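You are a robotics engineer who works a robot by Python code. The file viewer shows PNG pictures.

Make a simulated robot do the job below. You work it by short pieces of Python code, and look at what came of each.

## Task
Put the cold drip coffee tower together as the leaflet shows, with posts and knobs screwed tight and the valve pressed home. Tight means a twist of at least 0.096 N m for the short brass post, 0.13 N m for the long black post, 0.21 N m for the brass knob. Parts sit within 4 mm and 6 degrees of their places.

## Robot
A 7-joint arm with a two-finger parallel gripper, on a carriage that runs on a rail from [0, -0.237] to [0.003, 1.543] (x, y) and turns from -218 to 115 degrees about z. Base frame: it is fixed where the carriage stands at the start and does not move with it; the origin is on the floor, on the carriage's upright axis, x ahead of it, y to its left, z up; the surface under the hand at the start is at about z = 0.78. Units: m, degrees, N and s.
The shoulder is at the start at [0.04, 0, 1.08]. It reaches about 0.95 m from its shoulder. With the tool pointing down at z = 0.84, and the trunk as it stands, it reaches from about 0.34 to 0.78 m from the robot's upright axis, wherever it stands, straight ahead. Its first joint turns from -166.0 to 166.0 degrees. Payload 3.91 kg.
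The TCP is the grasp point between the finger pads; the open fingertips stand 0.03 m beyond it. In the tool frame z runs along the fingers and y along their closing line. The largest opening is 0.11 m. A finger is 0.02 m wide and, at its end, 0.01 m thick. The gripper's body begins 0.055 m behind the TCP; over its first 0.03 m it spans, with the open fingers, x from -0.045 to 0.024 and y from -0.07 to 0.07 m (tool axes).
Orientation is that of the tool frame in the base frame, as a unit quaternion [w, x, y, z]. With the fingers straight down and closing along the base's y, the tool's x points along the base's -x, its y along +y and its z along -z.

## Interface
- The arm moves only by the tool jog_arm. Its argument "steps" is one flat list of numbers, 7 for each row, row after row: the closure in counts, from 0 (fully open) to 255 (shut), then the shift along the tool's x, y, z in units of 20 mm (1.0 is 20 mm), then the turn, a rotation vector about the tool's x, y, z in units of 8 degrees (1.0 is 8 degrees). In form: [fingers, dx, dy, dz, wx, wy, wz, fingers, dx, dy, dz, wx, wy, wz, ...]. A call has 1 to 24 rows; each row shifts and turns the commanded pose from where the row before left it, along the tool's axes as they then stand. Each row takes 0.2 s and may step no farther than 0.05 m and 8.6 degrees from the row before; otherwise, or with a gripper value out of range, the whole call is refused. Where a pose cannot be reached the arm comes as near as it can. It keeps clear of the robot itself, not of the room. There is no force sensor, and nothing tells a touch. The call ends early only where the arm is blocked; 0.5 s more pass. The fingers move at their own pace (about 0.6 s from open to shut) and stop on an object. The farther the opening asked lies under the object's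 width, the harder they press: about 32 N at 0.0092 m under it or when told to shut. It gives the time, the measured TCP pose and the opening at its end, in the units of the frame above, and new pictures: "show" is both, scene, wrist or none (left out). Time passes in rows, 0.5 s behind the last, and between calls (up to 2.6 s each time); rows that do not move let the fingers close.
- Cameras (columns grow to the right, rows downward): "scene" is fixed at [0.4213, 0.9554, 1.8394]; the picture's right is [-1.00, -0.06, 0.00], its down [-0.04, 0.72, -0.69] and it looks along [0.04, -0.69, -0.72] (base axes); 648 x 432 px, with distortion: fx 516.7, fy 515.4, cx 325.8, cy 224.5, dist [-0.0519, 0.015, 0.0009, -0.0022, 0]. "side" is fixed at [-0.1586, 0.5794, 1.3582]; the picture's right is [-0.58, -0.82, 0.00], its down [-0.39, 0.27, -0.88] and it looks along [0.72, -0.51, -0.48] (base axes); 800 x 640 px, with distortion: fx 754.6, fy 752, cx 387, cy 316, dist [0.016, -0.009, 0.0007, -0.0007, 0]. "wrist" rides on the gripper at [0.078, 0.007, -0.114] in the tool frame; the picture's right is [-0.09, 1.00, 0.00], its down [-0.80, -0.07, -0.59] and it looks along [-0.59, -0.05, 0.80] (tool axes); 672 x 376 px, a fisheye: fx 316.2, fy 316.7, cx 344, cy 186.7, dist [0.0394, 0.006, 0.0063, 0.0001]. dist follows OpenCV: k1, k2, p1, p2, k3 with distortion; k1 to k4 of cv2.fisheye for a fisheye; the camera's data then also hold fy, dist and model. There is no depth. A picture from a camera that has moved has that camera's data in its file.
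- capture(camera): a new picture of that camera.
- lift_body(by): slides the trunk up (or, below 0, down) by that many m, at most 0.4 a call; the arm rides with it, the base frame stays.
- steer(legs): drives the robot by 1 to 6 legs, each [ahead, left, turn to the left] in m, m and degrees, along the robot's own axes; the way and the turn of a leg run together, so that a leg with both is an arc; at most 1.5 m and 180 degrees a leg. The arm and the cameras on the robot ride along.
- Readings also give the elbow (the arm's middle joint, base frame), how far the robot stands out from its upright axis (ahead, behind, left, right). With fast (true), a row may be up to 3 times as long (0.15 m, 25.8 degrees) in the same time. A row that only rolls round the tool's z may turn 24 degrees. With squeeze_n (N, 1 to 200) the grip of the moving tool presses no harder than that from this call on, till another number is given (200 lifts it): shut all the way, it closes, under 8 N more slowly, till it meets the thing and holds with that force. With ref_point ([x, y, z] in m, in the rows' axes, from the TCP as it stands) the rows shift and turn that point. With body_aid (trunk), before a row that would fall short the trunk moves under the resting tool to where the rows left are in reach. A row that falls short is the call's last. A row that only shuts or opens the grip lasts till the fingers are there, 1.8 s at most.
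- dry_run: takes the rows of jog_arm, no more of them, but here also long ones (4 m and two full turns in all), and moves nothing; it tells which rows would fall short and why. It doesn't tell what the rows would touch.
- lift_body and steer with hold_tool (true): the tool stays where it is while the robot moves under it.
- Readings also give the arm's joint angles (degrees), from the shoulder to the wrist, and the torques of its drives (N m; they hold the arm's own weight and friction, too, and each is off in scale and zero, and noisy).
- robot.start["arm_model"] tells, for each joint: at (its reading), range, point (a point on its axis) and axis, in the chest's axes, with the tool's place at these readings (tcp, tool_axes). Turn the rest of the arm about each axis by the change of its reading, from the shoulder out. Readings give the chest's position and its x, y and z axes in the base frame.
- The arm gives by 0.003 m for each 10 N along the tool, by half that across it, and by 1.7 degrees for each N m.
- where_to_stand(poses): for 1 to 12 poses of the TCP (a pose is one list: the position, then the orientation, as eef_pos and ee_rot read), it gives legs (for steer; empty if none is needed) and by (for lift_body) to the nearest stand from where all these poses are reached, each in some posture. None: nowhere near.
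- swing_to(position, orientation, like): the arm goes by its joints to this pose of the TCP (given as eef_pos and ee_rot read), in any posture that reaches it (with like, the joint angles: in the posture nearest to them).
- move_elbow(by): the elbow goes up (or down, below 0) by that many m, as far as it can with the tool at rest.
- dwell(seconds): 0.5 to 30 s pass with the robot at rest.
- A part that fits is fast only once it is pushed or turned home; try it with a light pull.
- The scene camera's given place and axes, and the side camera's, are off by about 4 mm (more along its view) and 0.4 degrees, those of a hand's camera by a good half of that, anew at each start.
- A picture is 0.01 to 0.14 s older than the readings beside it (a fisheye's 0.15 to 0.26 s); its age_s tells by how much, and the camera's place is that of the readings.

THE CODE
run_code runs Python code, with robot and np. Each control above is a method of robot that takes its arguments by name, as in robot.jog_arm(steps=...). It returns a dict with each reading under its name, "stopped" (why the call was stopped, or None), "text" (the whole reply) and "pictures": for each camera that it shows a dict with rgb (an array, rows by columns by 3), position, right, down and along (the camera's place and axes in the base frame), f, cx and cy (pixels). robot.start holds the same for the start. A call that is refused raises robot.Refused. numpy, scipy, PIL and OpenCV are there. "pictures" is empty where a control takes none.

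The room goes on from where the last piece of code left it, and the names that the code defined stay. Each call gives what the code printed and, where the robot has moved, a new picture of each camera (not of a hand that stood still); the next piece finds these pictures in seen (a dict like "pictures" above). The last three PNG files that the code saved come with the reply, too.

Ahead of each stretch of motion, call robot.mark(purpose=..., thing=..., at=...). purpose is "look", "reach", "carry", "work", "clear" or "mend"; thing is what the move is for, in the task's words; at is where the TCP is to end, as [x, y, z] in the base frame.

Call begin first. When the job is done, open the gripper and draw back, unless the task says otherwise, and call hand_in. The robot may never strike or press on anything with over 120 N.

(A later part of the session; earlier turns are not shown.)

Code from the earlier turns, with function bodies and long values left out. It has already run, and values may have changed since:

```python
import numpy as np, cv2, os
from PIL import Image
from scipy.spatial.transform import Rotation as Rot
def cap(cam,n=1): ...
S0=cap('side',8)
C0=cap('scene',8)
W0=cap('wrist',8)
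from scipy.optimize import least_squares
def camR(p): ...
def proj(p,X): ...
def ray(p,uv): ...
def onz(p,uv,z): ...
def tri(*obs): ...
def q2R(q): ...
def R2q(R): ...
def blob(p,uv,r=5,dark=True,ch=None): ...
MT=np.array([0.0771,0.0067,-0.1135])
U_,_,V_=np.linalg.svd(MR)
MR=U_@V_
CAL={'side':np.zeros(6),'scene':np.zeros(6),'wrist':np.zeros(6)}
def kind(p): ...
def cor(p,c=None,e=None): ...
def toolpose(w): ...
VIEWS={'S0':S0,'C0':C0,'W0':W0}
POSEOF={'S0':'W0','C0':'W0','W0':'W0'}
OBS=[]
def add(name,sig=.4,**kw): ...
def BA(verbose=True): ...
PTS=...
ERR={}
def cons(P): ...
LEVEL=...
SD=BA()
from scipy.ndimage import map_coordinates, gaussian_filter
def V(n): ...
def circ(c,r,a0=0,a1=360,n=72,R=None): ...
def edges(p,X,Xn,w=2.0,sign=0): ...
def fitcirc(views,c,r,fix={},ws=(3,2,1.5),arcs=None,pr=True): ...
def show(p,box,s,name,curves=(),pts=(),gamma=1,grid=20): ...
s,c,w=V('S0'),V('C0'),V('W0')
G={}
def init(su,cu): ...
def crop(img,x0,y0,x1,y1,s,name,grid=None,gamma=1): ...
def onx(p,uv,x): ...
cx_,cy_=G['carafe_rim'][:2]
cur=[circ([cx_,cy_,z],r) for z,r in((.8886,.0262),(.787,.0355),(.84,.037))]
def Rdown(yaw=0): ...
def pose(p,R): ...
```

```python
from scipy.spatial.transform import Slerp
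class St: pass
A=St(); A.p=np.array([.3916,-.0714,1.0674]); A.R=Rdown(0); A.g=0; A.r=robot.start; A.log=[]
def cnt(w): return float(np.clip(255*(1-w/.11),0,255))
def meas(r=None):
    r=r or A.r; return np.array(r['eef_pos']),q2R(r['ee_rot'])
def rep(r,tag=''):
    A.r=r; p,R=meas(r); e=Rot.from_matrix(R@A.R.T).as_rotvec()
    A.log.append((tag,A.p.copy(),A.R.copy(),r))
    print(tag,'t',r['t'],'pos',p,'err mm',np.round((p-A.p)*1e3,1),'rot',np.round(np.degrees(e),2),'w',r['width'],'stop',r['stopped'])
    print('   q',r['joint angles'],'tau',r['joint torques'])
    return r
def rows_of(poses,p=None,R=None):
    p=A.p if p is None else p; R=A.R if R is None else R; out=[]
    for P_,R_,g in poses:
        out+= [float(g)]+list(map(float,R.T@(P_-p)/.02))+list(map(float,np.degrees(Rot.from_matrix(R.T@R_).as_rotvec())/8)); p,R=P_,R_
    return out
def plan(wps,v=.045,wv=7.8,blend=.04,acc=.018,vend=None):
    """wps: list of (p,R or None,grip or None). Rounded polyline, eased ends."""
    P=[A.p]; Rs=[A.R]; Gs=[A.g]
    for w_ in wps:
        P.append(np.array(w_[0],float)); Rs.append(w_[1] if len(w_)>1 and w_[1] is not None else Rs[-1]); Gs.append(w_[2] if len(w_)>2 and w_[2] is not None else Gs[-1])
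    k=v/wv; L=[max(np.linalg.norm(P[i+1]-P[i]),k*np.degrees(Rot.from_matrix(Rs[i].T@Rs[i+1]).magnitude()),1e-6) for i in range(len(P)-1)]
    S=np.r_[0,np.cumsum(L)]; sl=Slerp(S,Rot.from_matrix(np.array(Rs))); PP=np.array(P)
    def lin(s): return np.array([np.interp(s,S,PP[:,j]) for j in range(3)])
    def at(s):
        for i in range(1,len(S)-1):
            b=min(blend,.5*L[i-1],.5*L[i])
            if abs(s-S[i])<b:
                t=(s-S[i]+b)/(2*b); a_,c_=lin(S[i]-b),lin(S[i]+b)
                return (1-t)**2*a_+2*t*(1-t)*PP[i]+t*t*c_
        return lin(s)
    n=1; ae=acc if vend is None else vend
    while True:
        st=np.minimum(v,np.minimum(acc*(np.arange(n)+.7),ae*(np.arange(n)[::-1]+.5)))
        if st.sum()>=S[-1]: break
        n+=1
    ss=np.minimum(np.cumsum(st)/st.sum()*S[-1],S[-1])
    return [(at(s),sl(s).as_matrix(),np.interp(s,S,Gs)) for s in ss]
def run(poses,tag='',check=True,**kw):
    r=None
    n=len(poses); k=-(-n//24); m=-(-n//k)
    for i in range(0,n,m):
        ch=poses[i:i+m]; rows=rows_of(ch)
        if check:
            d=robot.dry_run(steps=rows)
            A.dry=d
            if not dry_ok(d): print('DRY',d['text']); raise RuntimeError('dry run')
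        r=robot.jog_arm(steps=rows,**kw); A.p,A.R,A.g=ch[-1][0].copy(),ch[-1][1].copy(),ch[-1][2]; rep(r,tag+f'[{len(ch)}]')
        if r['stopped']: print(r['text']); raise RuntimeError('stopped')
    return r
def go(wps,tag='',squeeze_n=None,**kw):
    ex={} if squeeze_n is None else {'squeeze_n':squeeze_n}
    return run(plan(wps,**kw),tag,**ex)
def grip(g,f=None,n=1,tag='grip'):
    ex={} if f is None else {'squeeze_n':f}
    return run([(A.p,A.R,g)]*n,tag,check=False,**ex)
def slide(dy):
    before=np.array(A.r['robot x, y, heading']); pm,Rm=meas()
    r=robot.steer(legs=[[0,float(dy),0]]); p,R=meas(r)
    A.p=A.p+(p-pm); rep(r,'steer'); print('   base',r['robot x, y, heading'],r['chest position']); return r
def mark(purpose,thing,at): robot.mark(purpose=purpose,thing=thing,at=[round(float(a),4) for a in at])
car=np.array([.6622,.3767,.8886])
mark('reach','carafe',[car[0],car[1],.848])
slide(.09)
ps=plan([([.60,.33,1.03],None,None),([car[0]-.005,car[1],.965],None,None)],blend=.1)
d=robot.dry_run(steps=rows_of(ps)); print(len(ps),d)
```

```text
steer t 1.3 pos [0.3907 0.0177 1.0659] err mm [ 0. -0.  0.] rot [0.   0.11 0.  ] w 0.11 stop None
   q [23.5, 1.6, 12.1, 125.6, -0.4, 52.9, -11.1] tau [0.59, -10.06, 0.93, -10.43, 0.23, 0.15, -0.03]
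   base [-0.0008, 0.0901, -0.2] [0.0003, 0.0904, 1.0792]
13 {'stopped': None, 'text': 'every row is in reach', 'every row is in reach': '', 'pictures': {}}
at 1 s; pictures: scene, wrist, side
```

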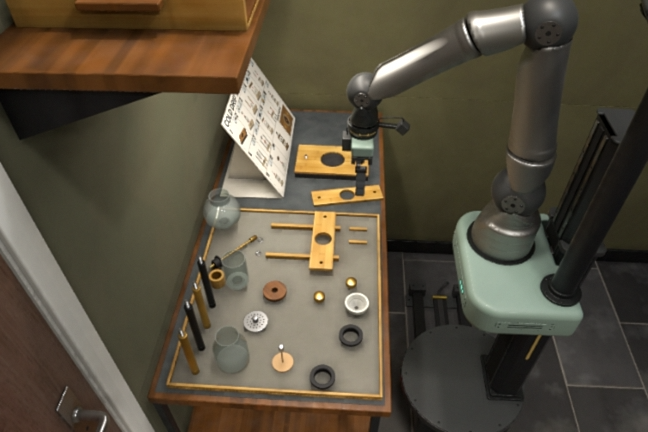

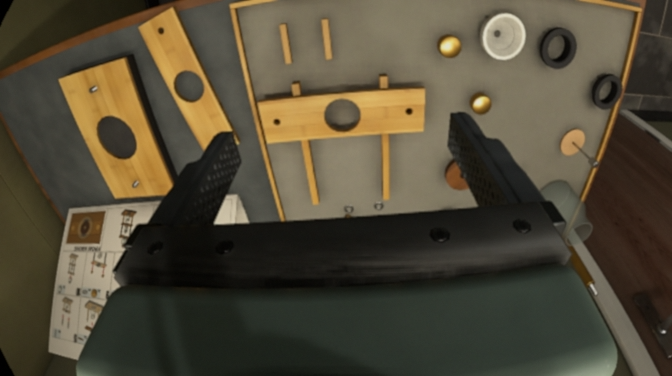

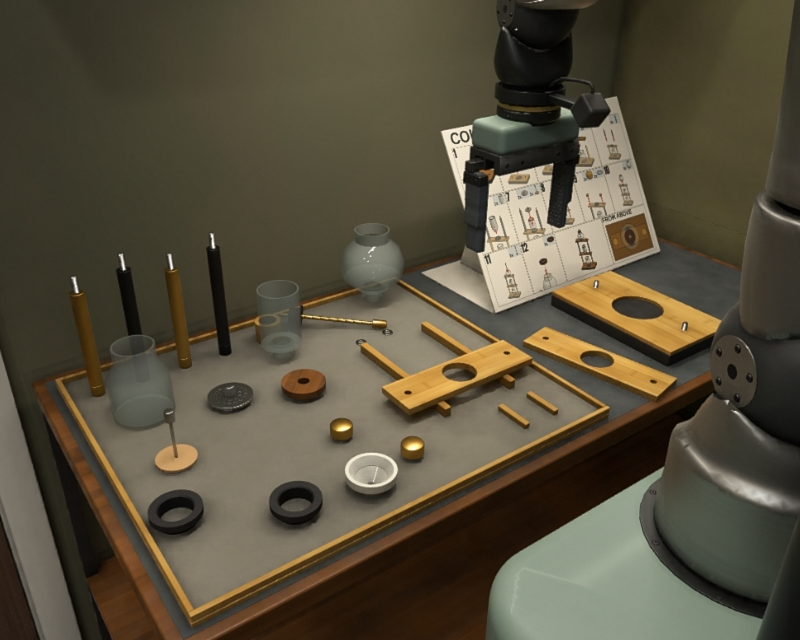

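```python
def dry_ok(d): return d['text'].startswith('every row is in reach')
def snap(k,n=4):
    for pre,cam in(('W','wrist'),('S','side'),('C','scene')):
        VIEWS[pre+str(k)]=cap(cam,n); POSEOF[pre+str(k)]='W'+str(k)
    w=VIEWS['W'+str(k)]; w['tp'],w['tR']=toolpose(w); w['cmd']=(A.p.copy(),A.R.copy()); w['r']=A.r
    return V('W'+str(k)),V('S'+str(k)),V('C'+str(k))
snap(1)
run(ps,'over carafe')
w,s,c=snap(2,8)
print(w['tp'])
# rectify leaflet from the side view
def leaf(p,name,sc=3300):
    o=np.array([.7614,-.1721,1.0444]); ex=np.array([.0047,-.4178,0.]); ey=np.array([.6108,-.1724,.785])-o
    Wd=int(np.linalg.norm(ex)*sc); H=int(np.linalg.norm(ey)*sc)
    a,b=np.meshgrid(np.linspace(-.01,1.01,Wd),np.linspace(-.01,1.01,H))
    uv=proj(p,(o+a[...,None]*ex+b[...,None]*ey).reshape(-1,3)).reshape(H,Wd,2).astype(np.float32)
    im=cv2.remap(p['rgb'],uv[...,0],uv[...,1],cv2.INTER_CUBIC); Image.fromarray(im).save(name); return im
leaf(s,'a.png');
```

```text
over carafe[13] t 4.3 pos [0.6569 0.3768 0.9656] err mm [-0.3  0.1  0.6] rot [-0.11  0.11  0.  ] w 0.11 stop None
   q [-17.1, 55.7, 16.9, 56.9, -14.9, 69.3, 32.3] tau [0.88, -29.43, 2.73, -10.86, 0.2, 0.06, -0.03]
[0.6577 0.3772 0.965 ]
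at 4 s; pictures: scene, wrist, side, a.png
```

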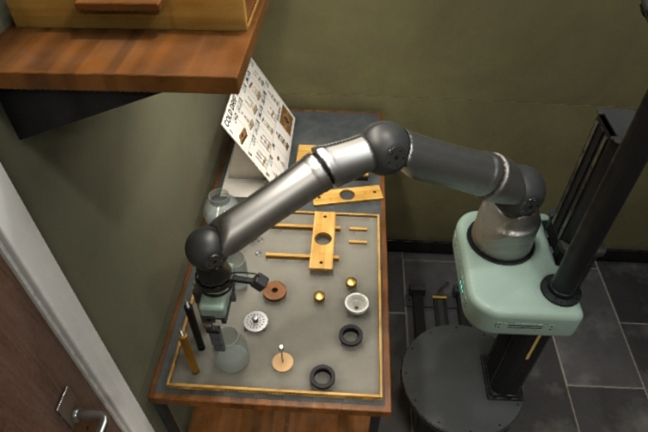

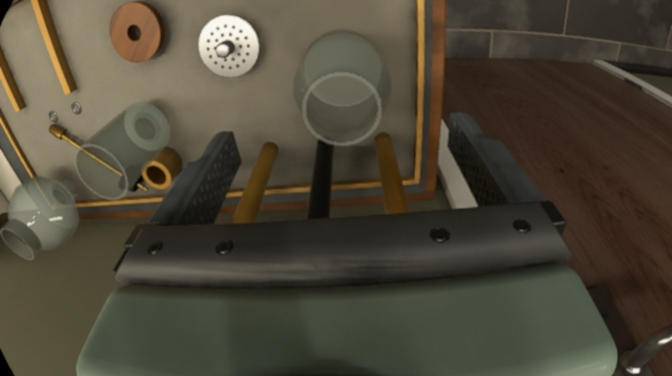

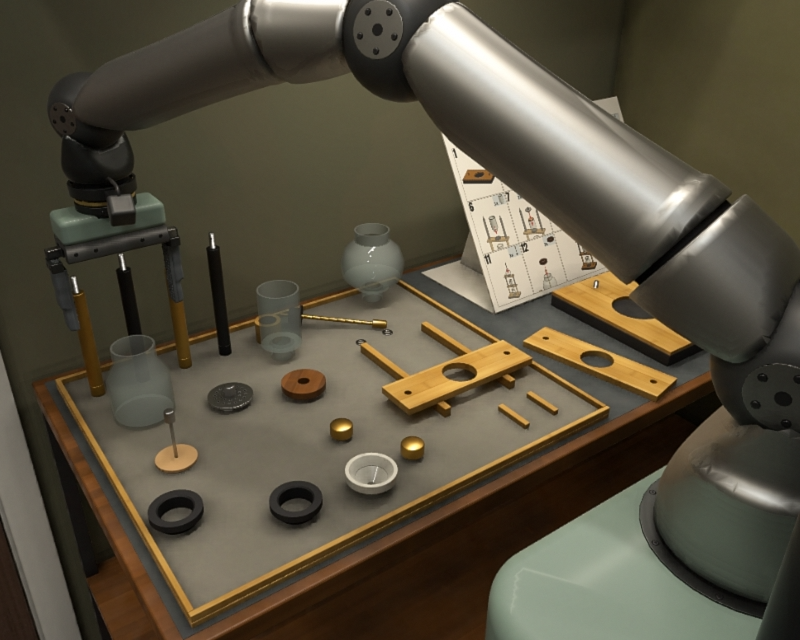

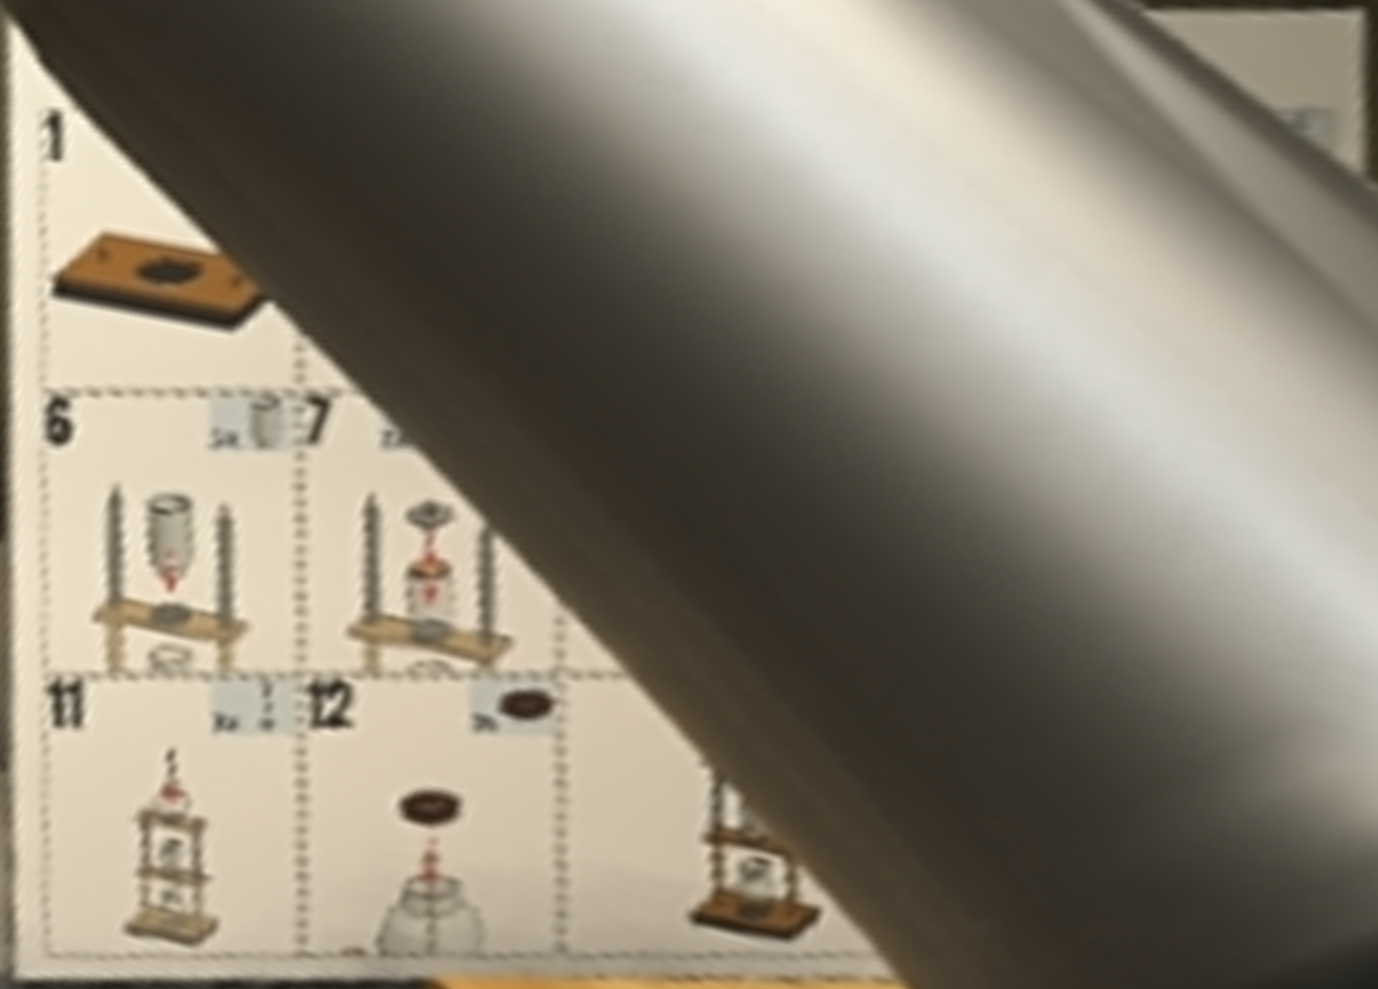

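```python
leaf(V('S0'),'a.png'); leaf(V('S1'),'b.png'); 
a=leaf(V('C0'),'c.png')
for k in '012':
    w=VIEWS['W'+k]; r=w.get('r',robot.start); print(k,w['tp'],r['eef_pos'],w.get('cmd',[0])[0],np.degrees(Rot.from_matrix(w['tR']@Rdown().T).as_rotvec()),r['ee_rot'])
```

```text
0 [ 0.3916 -0.0714  1.0674] [0.3916, -0.0714, 1.0674] 0 [ 0.0022  0.1146 -0.0002] [-0.001, 0.0, 1.0, 0.0]
1 [0.3913 0.0182 1.0668] [0.3907, 0.0177, 1.0659] [0.3907 0.0177 1.0659] [-0.0303  0.0936 -0.0115] [-0.001, 0.0, 1.0, 0.0]
2 [0.6577 0.3772 0.965 ] [0.6569, 0.3768, 0.9656] [0.6572 0.3767 0.965 ] [-0.0829  0.173   0.1061] [-0.001, 0.0, 1.0, -0.001]
at 4 s; pictures: a.png, b.png, c.png
```

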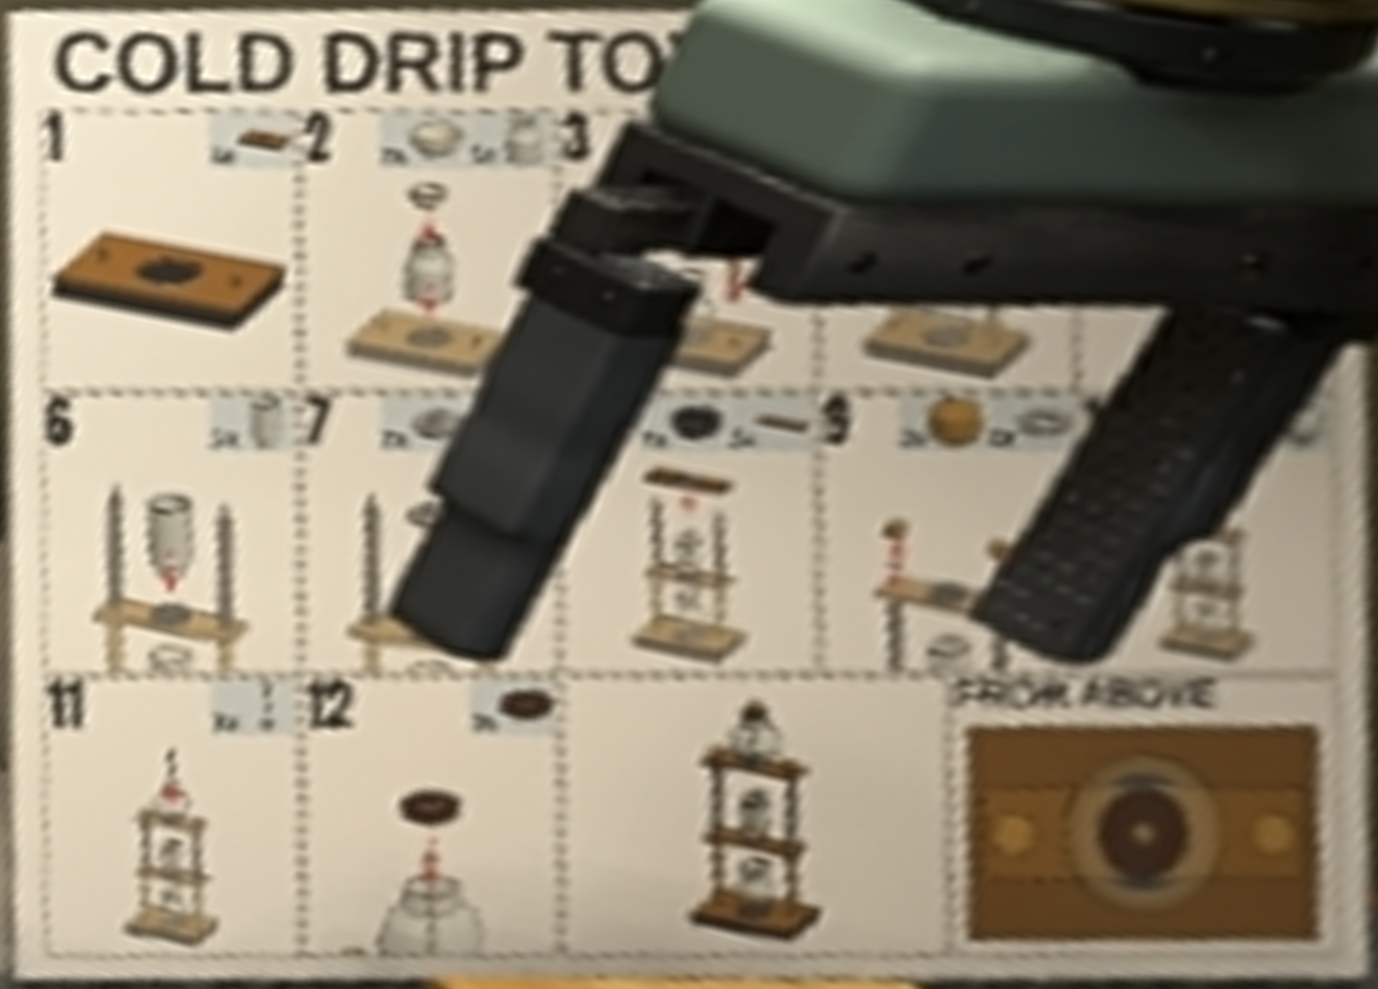

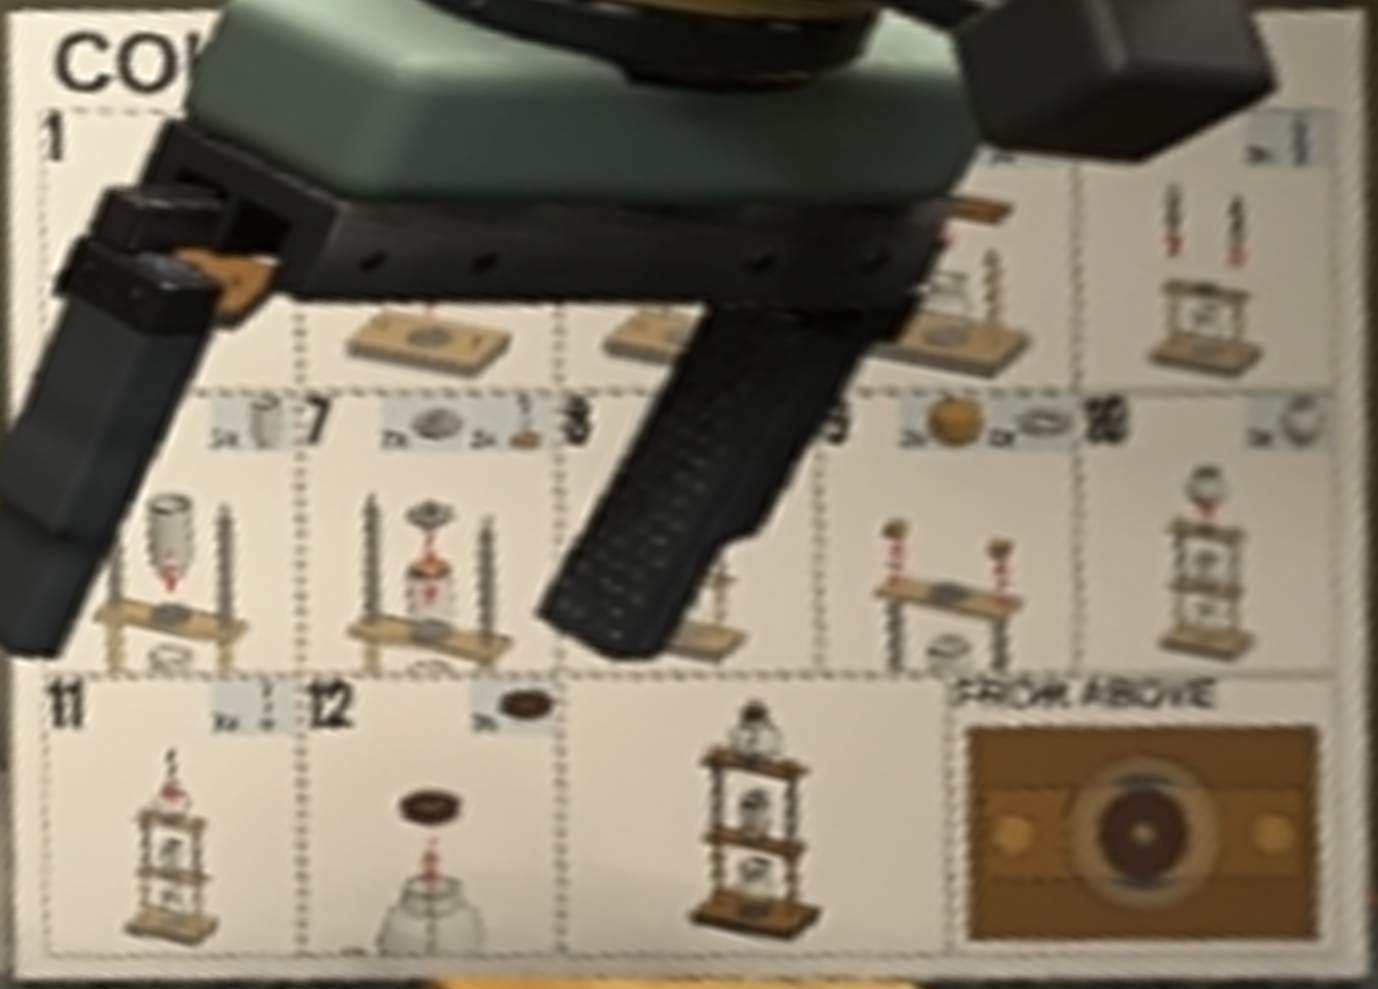

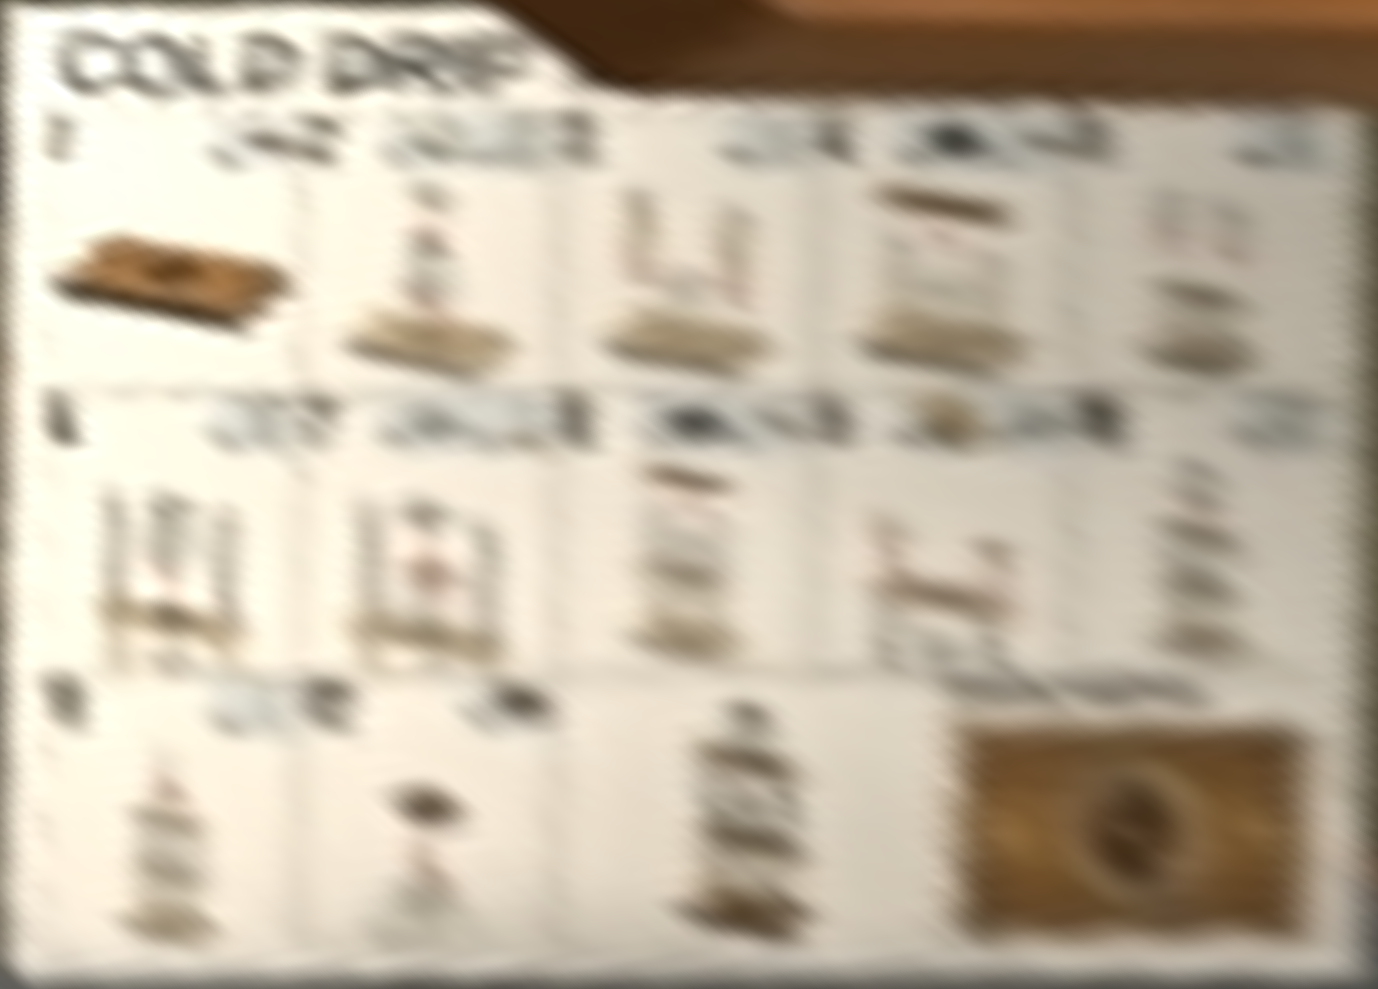

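```python
def addc(name,views,r,sig=.25,arcs=None,ws=(2.5,1.5,1.2)):
    for v in views:
        p=V(v); X=PTS[name]
        print(name,v,end=' '); x=fitcirc([p],X,r,fix={'z':X[2]},ws=ws,arcs=[arcs.get(v)] if arcs else None)
        OBS.append((v,name,proj(p,x[:3])[0],sig))
def addb(name,views,r=5,sig=.25,dark=True):
    for v in views:
        p=V(v); u=proj(p,PTS[name])[0]; b=np.array(blob(p,u,r,dark)); print(name,v,np.round(b-u,2)); OBS.append((v,name,b,sig))
def addT(k,names=('T_sc1','T_sc2','T_sc3','T_sc4'),r=3):
    w=VIEWS['W'+str(k)]; p=V('S'+str(k))
    for n in names:
        u=proj(p,w['tp']+w['tR']@PTS[n])[0]; b=np.array(blob(p,u,r)); print(n,np.round(b-u,2)); OBS.append(('S'+str(k),n,b,.5))
for n in('holeA','holeB','recess','funnel','ring1','ring2','lid','disp','filter'): PTS[n]=G[n][:3].copy()
addc('holeA',['S0','C0','W0','W1'],.0231); addc('holeB',['S0','C0','W0','W1'],.0231); addc('recess',['S0','C0','W0','W1'],.0384)
addc('funnel',['S0','C0','W0','W1'],.0291,.3); addc('ring1',['S0','C0','W0','W1'],.0279,.3); addc('ring2',['S0','C0','W0','W1'],.0279,.3)
addc('disp',['S0','C0','W0','W2'],.0291,.35); addc('filter',['S0','C0','W0','W1'],.0239,.3)
addb('hA1',['W1']); addb('hA2',['W1']); addb('hB2',['W1'])
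w=V('W2')
show(w,(0,0,340,270),4,'a.png',pts=[PTS[n] for n in('w1','w2','lidh','disp')],grid=10)
show(w,(230,10,470,240),5,'b.png',[circ(car,.0262),circ([car[0],car[1],.787],.0355)]+[circ([PTS[n][0],PTS[n][1],.787],.008,n=20) for n in('pt1','pt2','pt3')],grid=10)
w=VIEWS['W2'];show(V('S2'),(40,170,210,350),6,'c.png',pts=[w['tp']+w['tR']@PTS[n] for n in PTS if n.startswith('T_')],gamma=.6,grid=10);
```

```text
holeA S0 [0.4804 0.0123 0.8108 0.0231] n 72 med 0.08
holeA C0 [0.4804 0.0119 0.8108 0.0228] n 72 med 0.07
holeA W0 [0.4805 0.0121 0.8108 0.0231] n 72 med 0.09
holeA W1 [0.4798 0.0096 0.8108 0.023 ] n 72 med 0.07
holeB S0 [ 0.4206 -0.1926  0.7887  0.0232] n 72 med 0.08
holeB C0 [ 0.4203 -0.1916  0.7887  0.0225] n 72 med 0.08
holeB W0 [ 0.4208 -0.1924  0.7887  0.0231] n 72 med 0.08
holeB W1 [ 0.4202 -0.1944  0.7887  0.023 ] n 72 med 0.05
recess S0 [ 0.4714 -0.3405  0.8048  0.0386] n 72 med 0.08
recess C0 [ 0.4711 -0.3385  0.8048  0.0377] n 72 med 0.07
recess W0 [ 0.4717 -0.3402  0.8048  0.0384] n 72 med 0.06
recess W1 [ 0.4708 -0.3415  0.8048  0.0382] n 72 med 0.08
funnel S0 [0.3856 0.2173 0.8093 0.029 ] n 72 med 0.06
funnel C0 [0.3857 0.2165 0.8093 0.0296] n 72 med 0.05
funnel W0 [0.3859 0.2173 0.8093 0.0292] n 72 med 0.06
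funnel W1 [0.3856 0.2142 0.8093 0.0292] n 72 med 0.05
ring1 S0 [0.3978 0.3052 0.8043 0.0279] n 69 med 0.07
ring1 C0 [0.398  0.3072 0.8043 0.0295] n 72 med 0.23
ring1 W0 [0.3979 0.3052 0.8043 0.0279] n 68 med 0.06
ring1 W1 [0.3977 0.3021 0.8043 0.0278] n 65 med 0.08
ring2 S0 [0.4571 0.4138 0.8041 0.0279] n 69 med 0.06
ring2 C0 [0.4573 0.4128 0.8041 0.0277] n 64 med 0.1
ring2 W0 [0.457  0.4145 0.8041 0.028 ] n 60 med 0.12
ring2 W1 [0.457  0.4111 0.8041 0.0278] n 62 med 0.11
disp S0 [0.624  0.2763 0.7963 0.03  ] n 70 med 0.21
disp C0 [0.6253 0.2752 0.7963 0.0288] n 72 med 0.12
disp W0 [0.6251 0.2751 0.7963 0.0297] n 62 med 0.16
disp W2 [0.627  0.2765 0.7963 0.0289] n 72 med 0.11
filter S0 [0.5482 0.3787 0.7936 0.0239] n 72 med 0.06
filter C0 [0.5492 0.3776 0.7936 0.0238] n 72 med 0.06
filter W0 [0.5488 0.379  0.7936 0.0239] n 72 med 0.08
filter W1 [0.5485 0.3758 0.7936 0.0238] n 72 med 0.08
hA1 W1 [-2.2  -0.15]
hA2 W1 [-1.94 -0.21]
hB2 W1 [-1.17  0.22]
at 4 s; pictures: a.png, b.png, c.png
```

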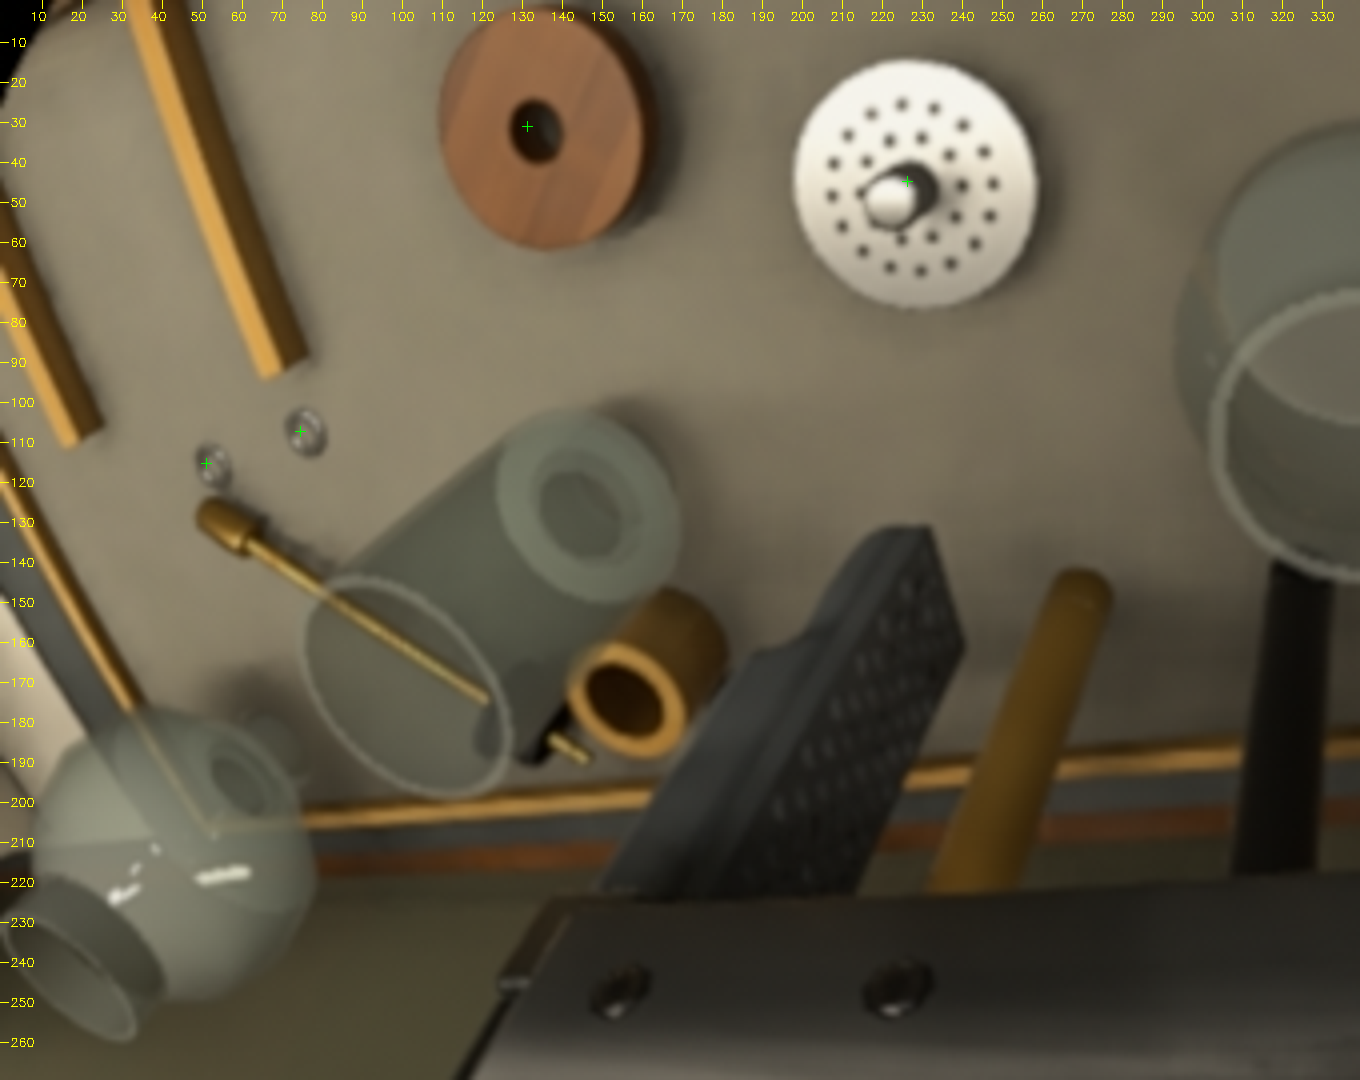

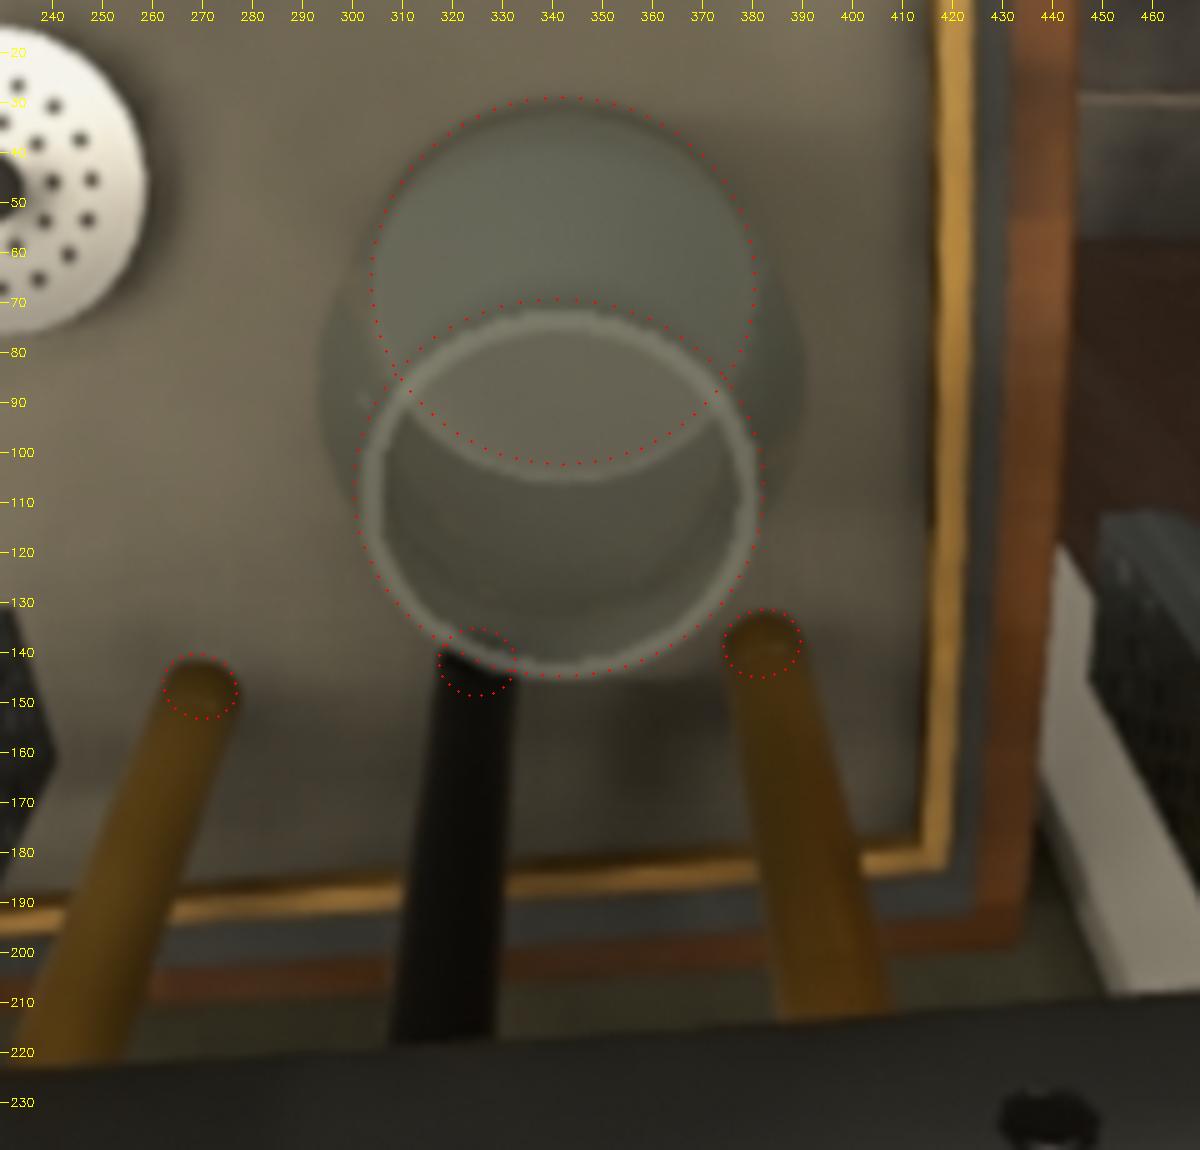

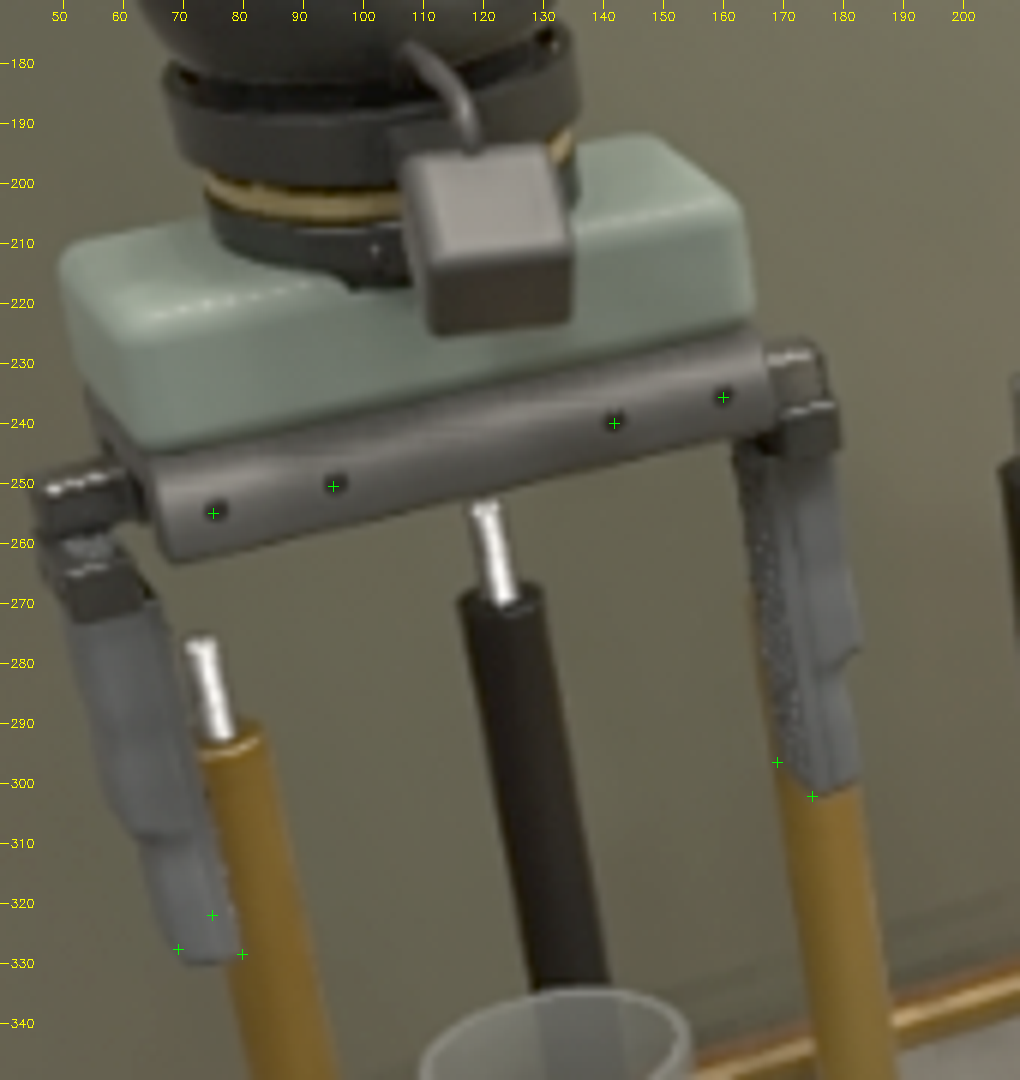

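```python
OBS[:]=[o for o in OBS if not(o[0]=='C0' and o[1]=='ring1') and not (o[0]=='S0' and o[1]=='disp')]
OBS[:]=[(v,n,uv,max(sg,.45) if v=='C0' and n in G else sg) for v,n,uv,sg in OBS]
addT(2); addT(1)
add('lidh',.4,W2=blob(V('W2'),(133.5,32.2),10)); add('w1',.5,W2=(52.7,115.7)); add('w2',.5,W2=(76,107.6))
PTS['car']=car.copy(); add('car',.5,S0=(131.5,344.8),C0=(226.3,335.3),W2=(341.3,108.3))
SD=BA()
for n in ['hA1','hB1','recess','car','pt1','pt3','w1','funnel','disp']: print(n,PTS[n],SD[n]*1e3)
```

```text
T_sc1 [ 0.46 -0.26]
T_sc2 [ 0.42 -0.29]
T_sc3 [ 0.09 -0.04]
T_sc4 [0.   0.13]
T_sc1 [ 0.44 -0.28]
T_sc2 [ 0.03 -0.19]
T_sc3 [ 0.08 -0.09]
T_sc4 [-0.43 -0.06]
cost 76.21908146609172 189
side [-0.2803 -1.3559  6.1489] [ 0.201  -0.0648  0.1024] sd [1.5526 1.7946 1.1852] [0.1145 0.0937 0.0582]
scene [ 1.3838 -0.3927 -4.5976] [-0.2252 -0.2442 -0.2125] sd [2.8998 2.6213 2.3831] [0.1083 0.1231 0.1231]
wrist [1.7178 0.7519 2.9733] [ 0.4526 -0.0121 -0.0616] sd [0.1751 0.482  0.8513] [0.1266 0.0802 0.0707]
W0 [ 0.1524 -0.5774 -0.3118] [-0.0573  0.0203 -0.0269]
W1 [-0.1217  0.8894  0.2223] [ 0.1033 -0.0587  0.0456]
W2 [-0.0395 -0.1239  0.0599] [-0.0567  0.0063 -0.0064]
[]
hA1 [0.4814 0.096  0.8094] [0.7188 0.552  0.9313]
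hB1 [ 0.5047 -0.1771  0.7872] [0.955  0.8447 1.0481]
recess [ 0.4724 -0.3427  0.803 ] [1.1178 1.4132 1.407 ]
car [0.6625 0.3765 0.8873] [0.8768 0.5454 1.2905]
pt1 [0.7423 0.411  0.9561] [1.296  0.8194 1.1782]
pt3 [0.7416 0.2913 0.9561] [1.6204 1.0485 1.1906]
w1 [0.6562 0.0051 0.786 ] [0.9671 0.799  1.0973]
funnel [0.3865 0.2165 0.8078] [0.7331 0.5818 0.994 ]
disp [0.6274 0.2751 0.794 ] [0.7969 0.6317 1.2135]
at 4 s; pictures: none, as the robot has not moved
```

```python
go([([.6625,.3765,.93],None,None),([.6625,.3765,.846],None,cnt(.10))],'down',v=.035)
grip(255,15)
w,s,c=snap(3)
print(w['tp'])
show(w,(200,0,500,240),4,'a.png',[circ([.6625,.3765,.8873],.0255),circ([.6625,.3765,.785],.0355)],grid=10);
```

```text
down[6] t 6.1 pos [0.6639 0.3774 0.8466] err mm [1.4 0.9 0.6] rot [-0.11  0.23  0.11] w 0.1 stop None
   q [-17.2, 65.9, 16.5, 56.5, -17.5, 59.9, 33.1] tau [0.59, -30.75, 2.78, -10.09, 0.24, 0.06, -0.03]
grip[1] t 7.9 pos [0.6639 0.3773 0.8467] err mm [1.4 0.8 0.7] rot [-0.11  0.23  0.11] w 0.0754 stop None
   q [-17.2, 65.9, 16.5, 56.6, -17.5, 59.9, 33.1] tau [0.5, -30.23, 2.81, -10.45, 0.21, 0.12, -0.02]
[0.6631 0.3767 0.8465]
at 8 s; pictures: scene, wrist, side, a.png
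```

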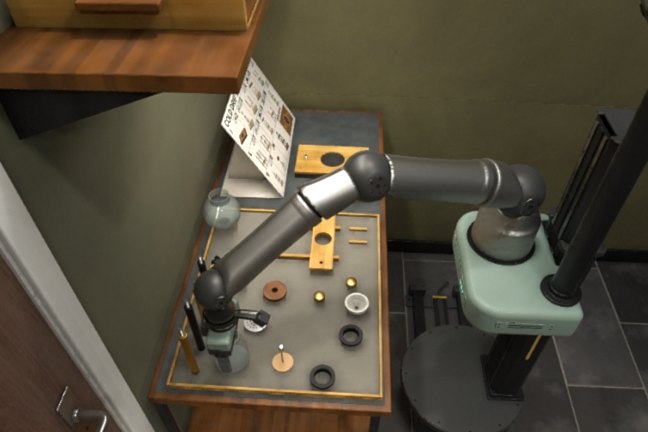

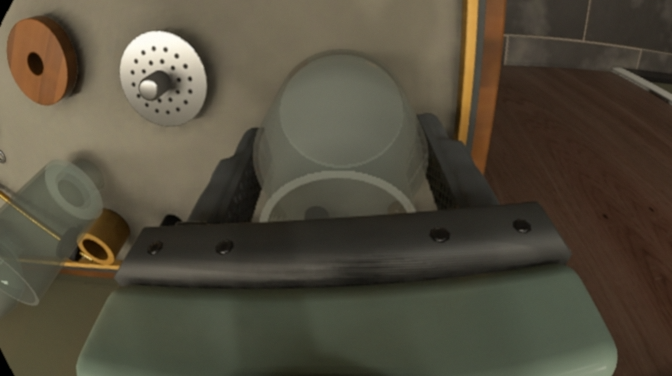

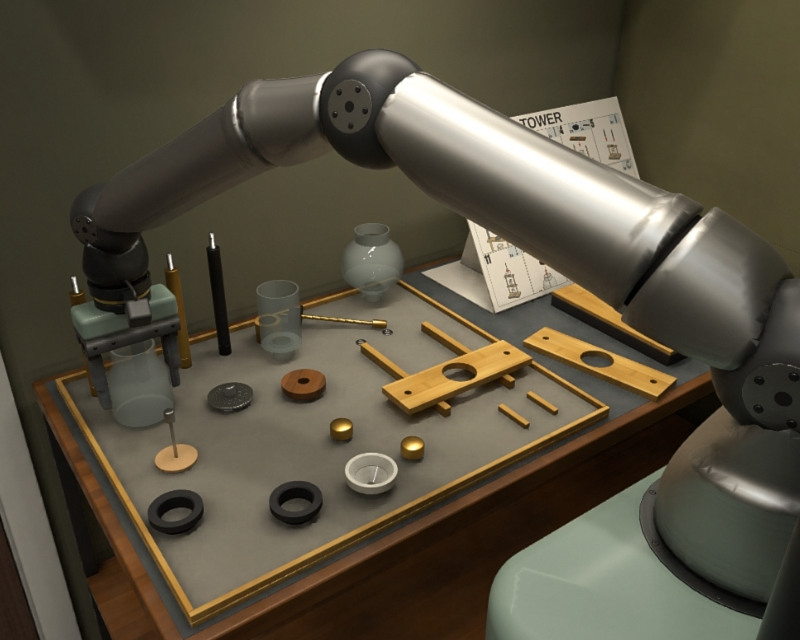

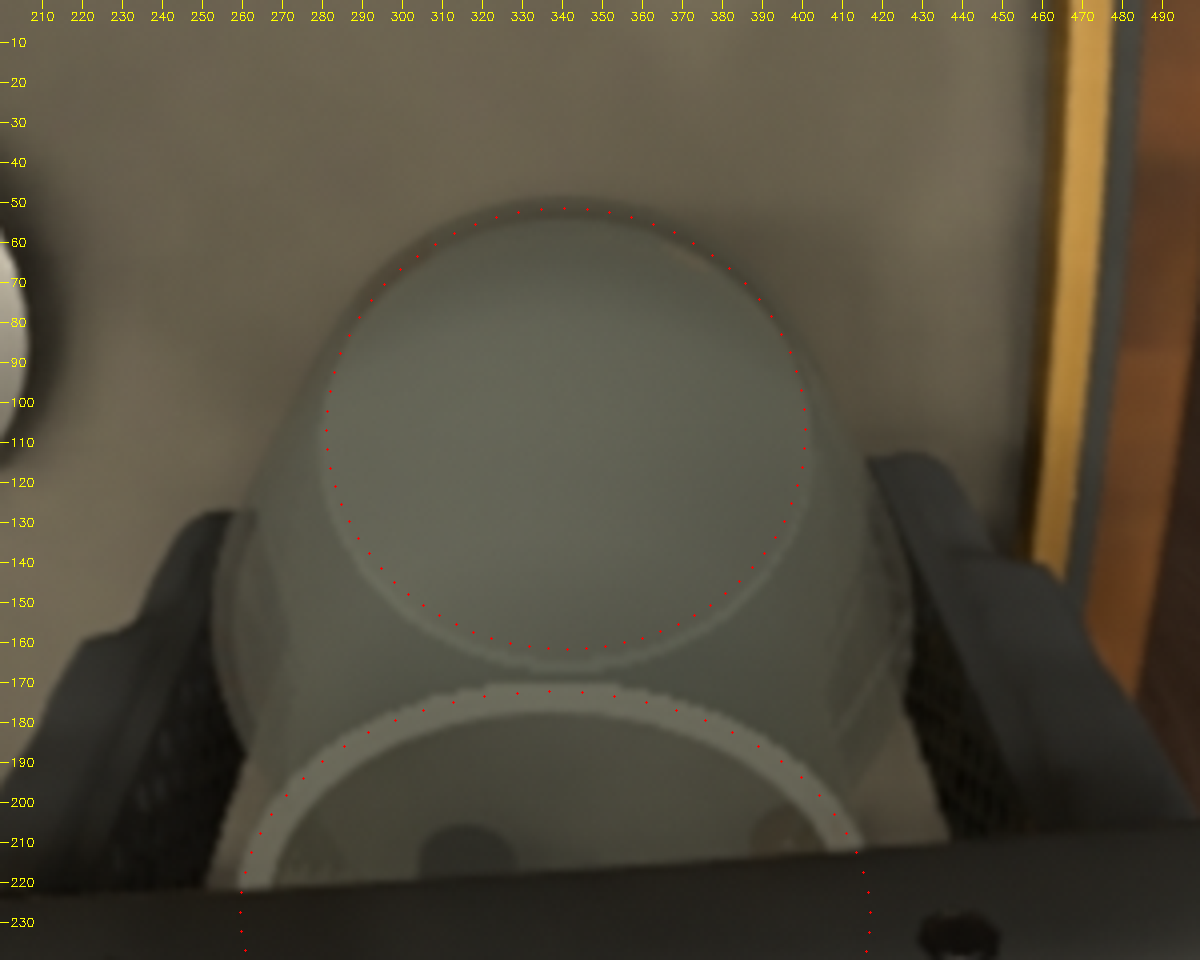

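```python
mark('carry','carafe',[.4724,-.3427,.8605])
go([([.660,.3765,.965],),([.55,.15,.975],),([.4727,-.3427,.95],),([.4727,-.3427,.875],)],'carry carafe',blend=.06,v=.048)
w,s,c=snap(4,6)
print(w['tp'])
cur=[circ(PTS['recess'],.0384),circ(w['tp']+w['tR']@np.array([.0006,0,.0615]),.0362)]
show(w,(220,0,470,200),5,'a.png',cur,grid=10)
show(s,(560,210,720,350),8,'b.png',cur,grid=10); leaf(s,'c.png');
```

```text
carry carafe[23] t 12.9 pos [ 0.4724 -0.3418  0.8766] err mm [-0.3  0.9  1.6] rot [-0.11  0.11  0.11] w 0.0754 stop None
   q [53.3, 51.2, 13.2, 81.3, -13.8, 49.1, -35.9] tau [0.2, -28.2, 2.37, -10.15, 0.13, 0.11, 0.0]
[ 0.4733 -0.3411  0.876 ]
at 13 s; pictures: scene, wrist, side, a.png, b.png, c.png
```

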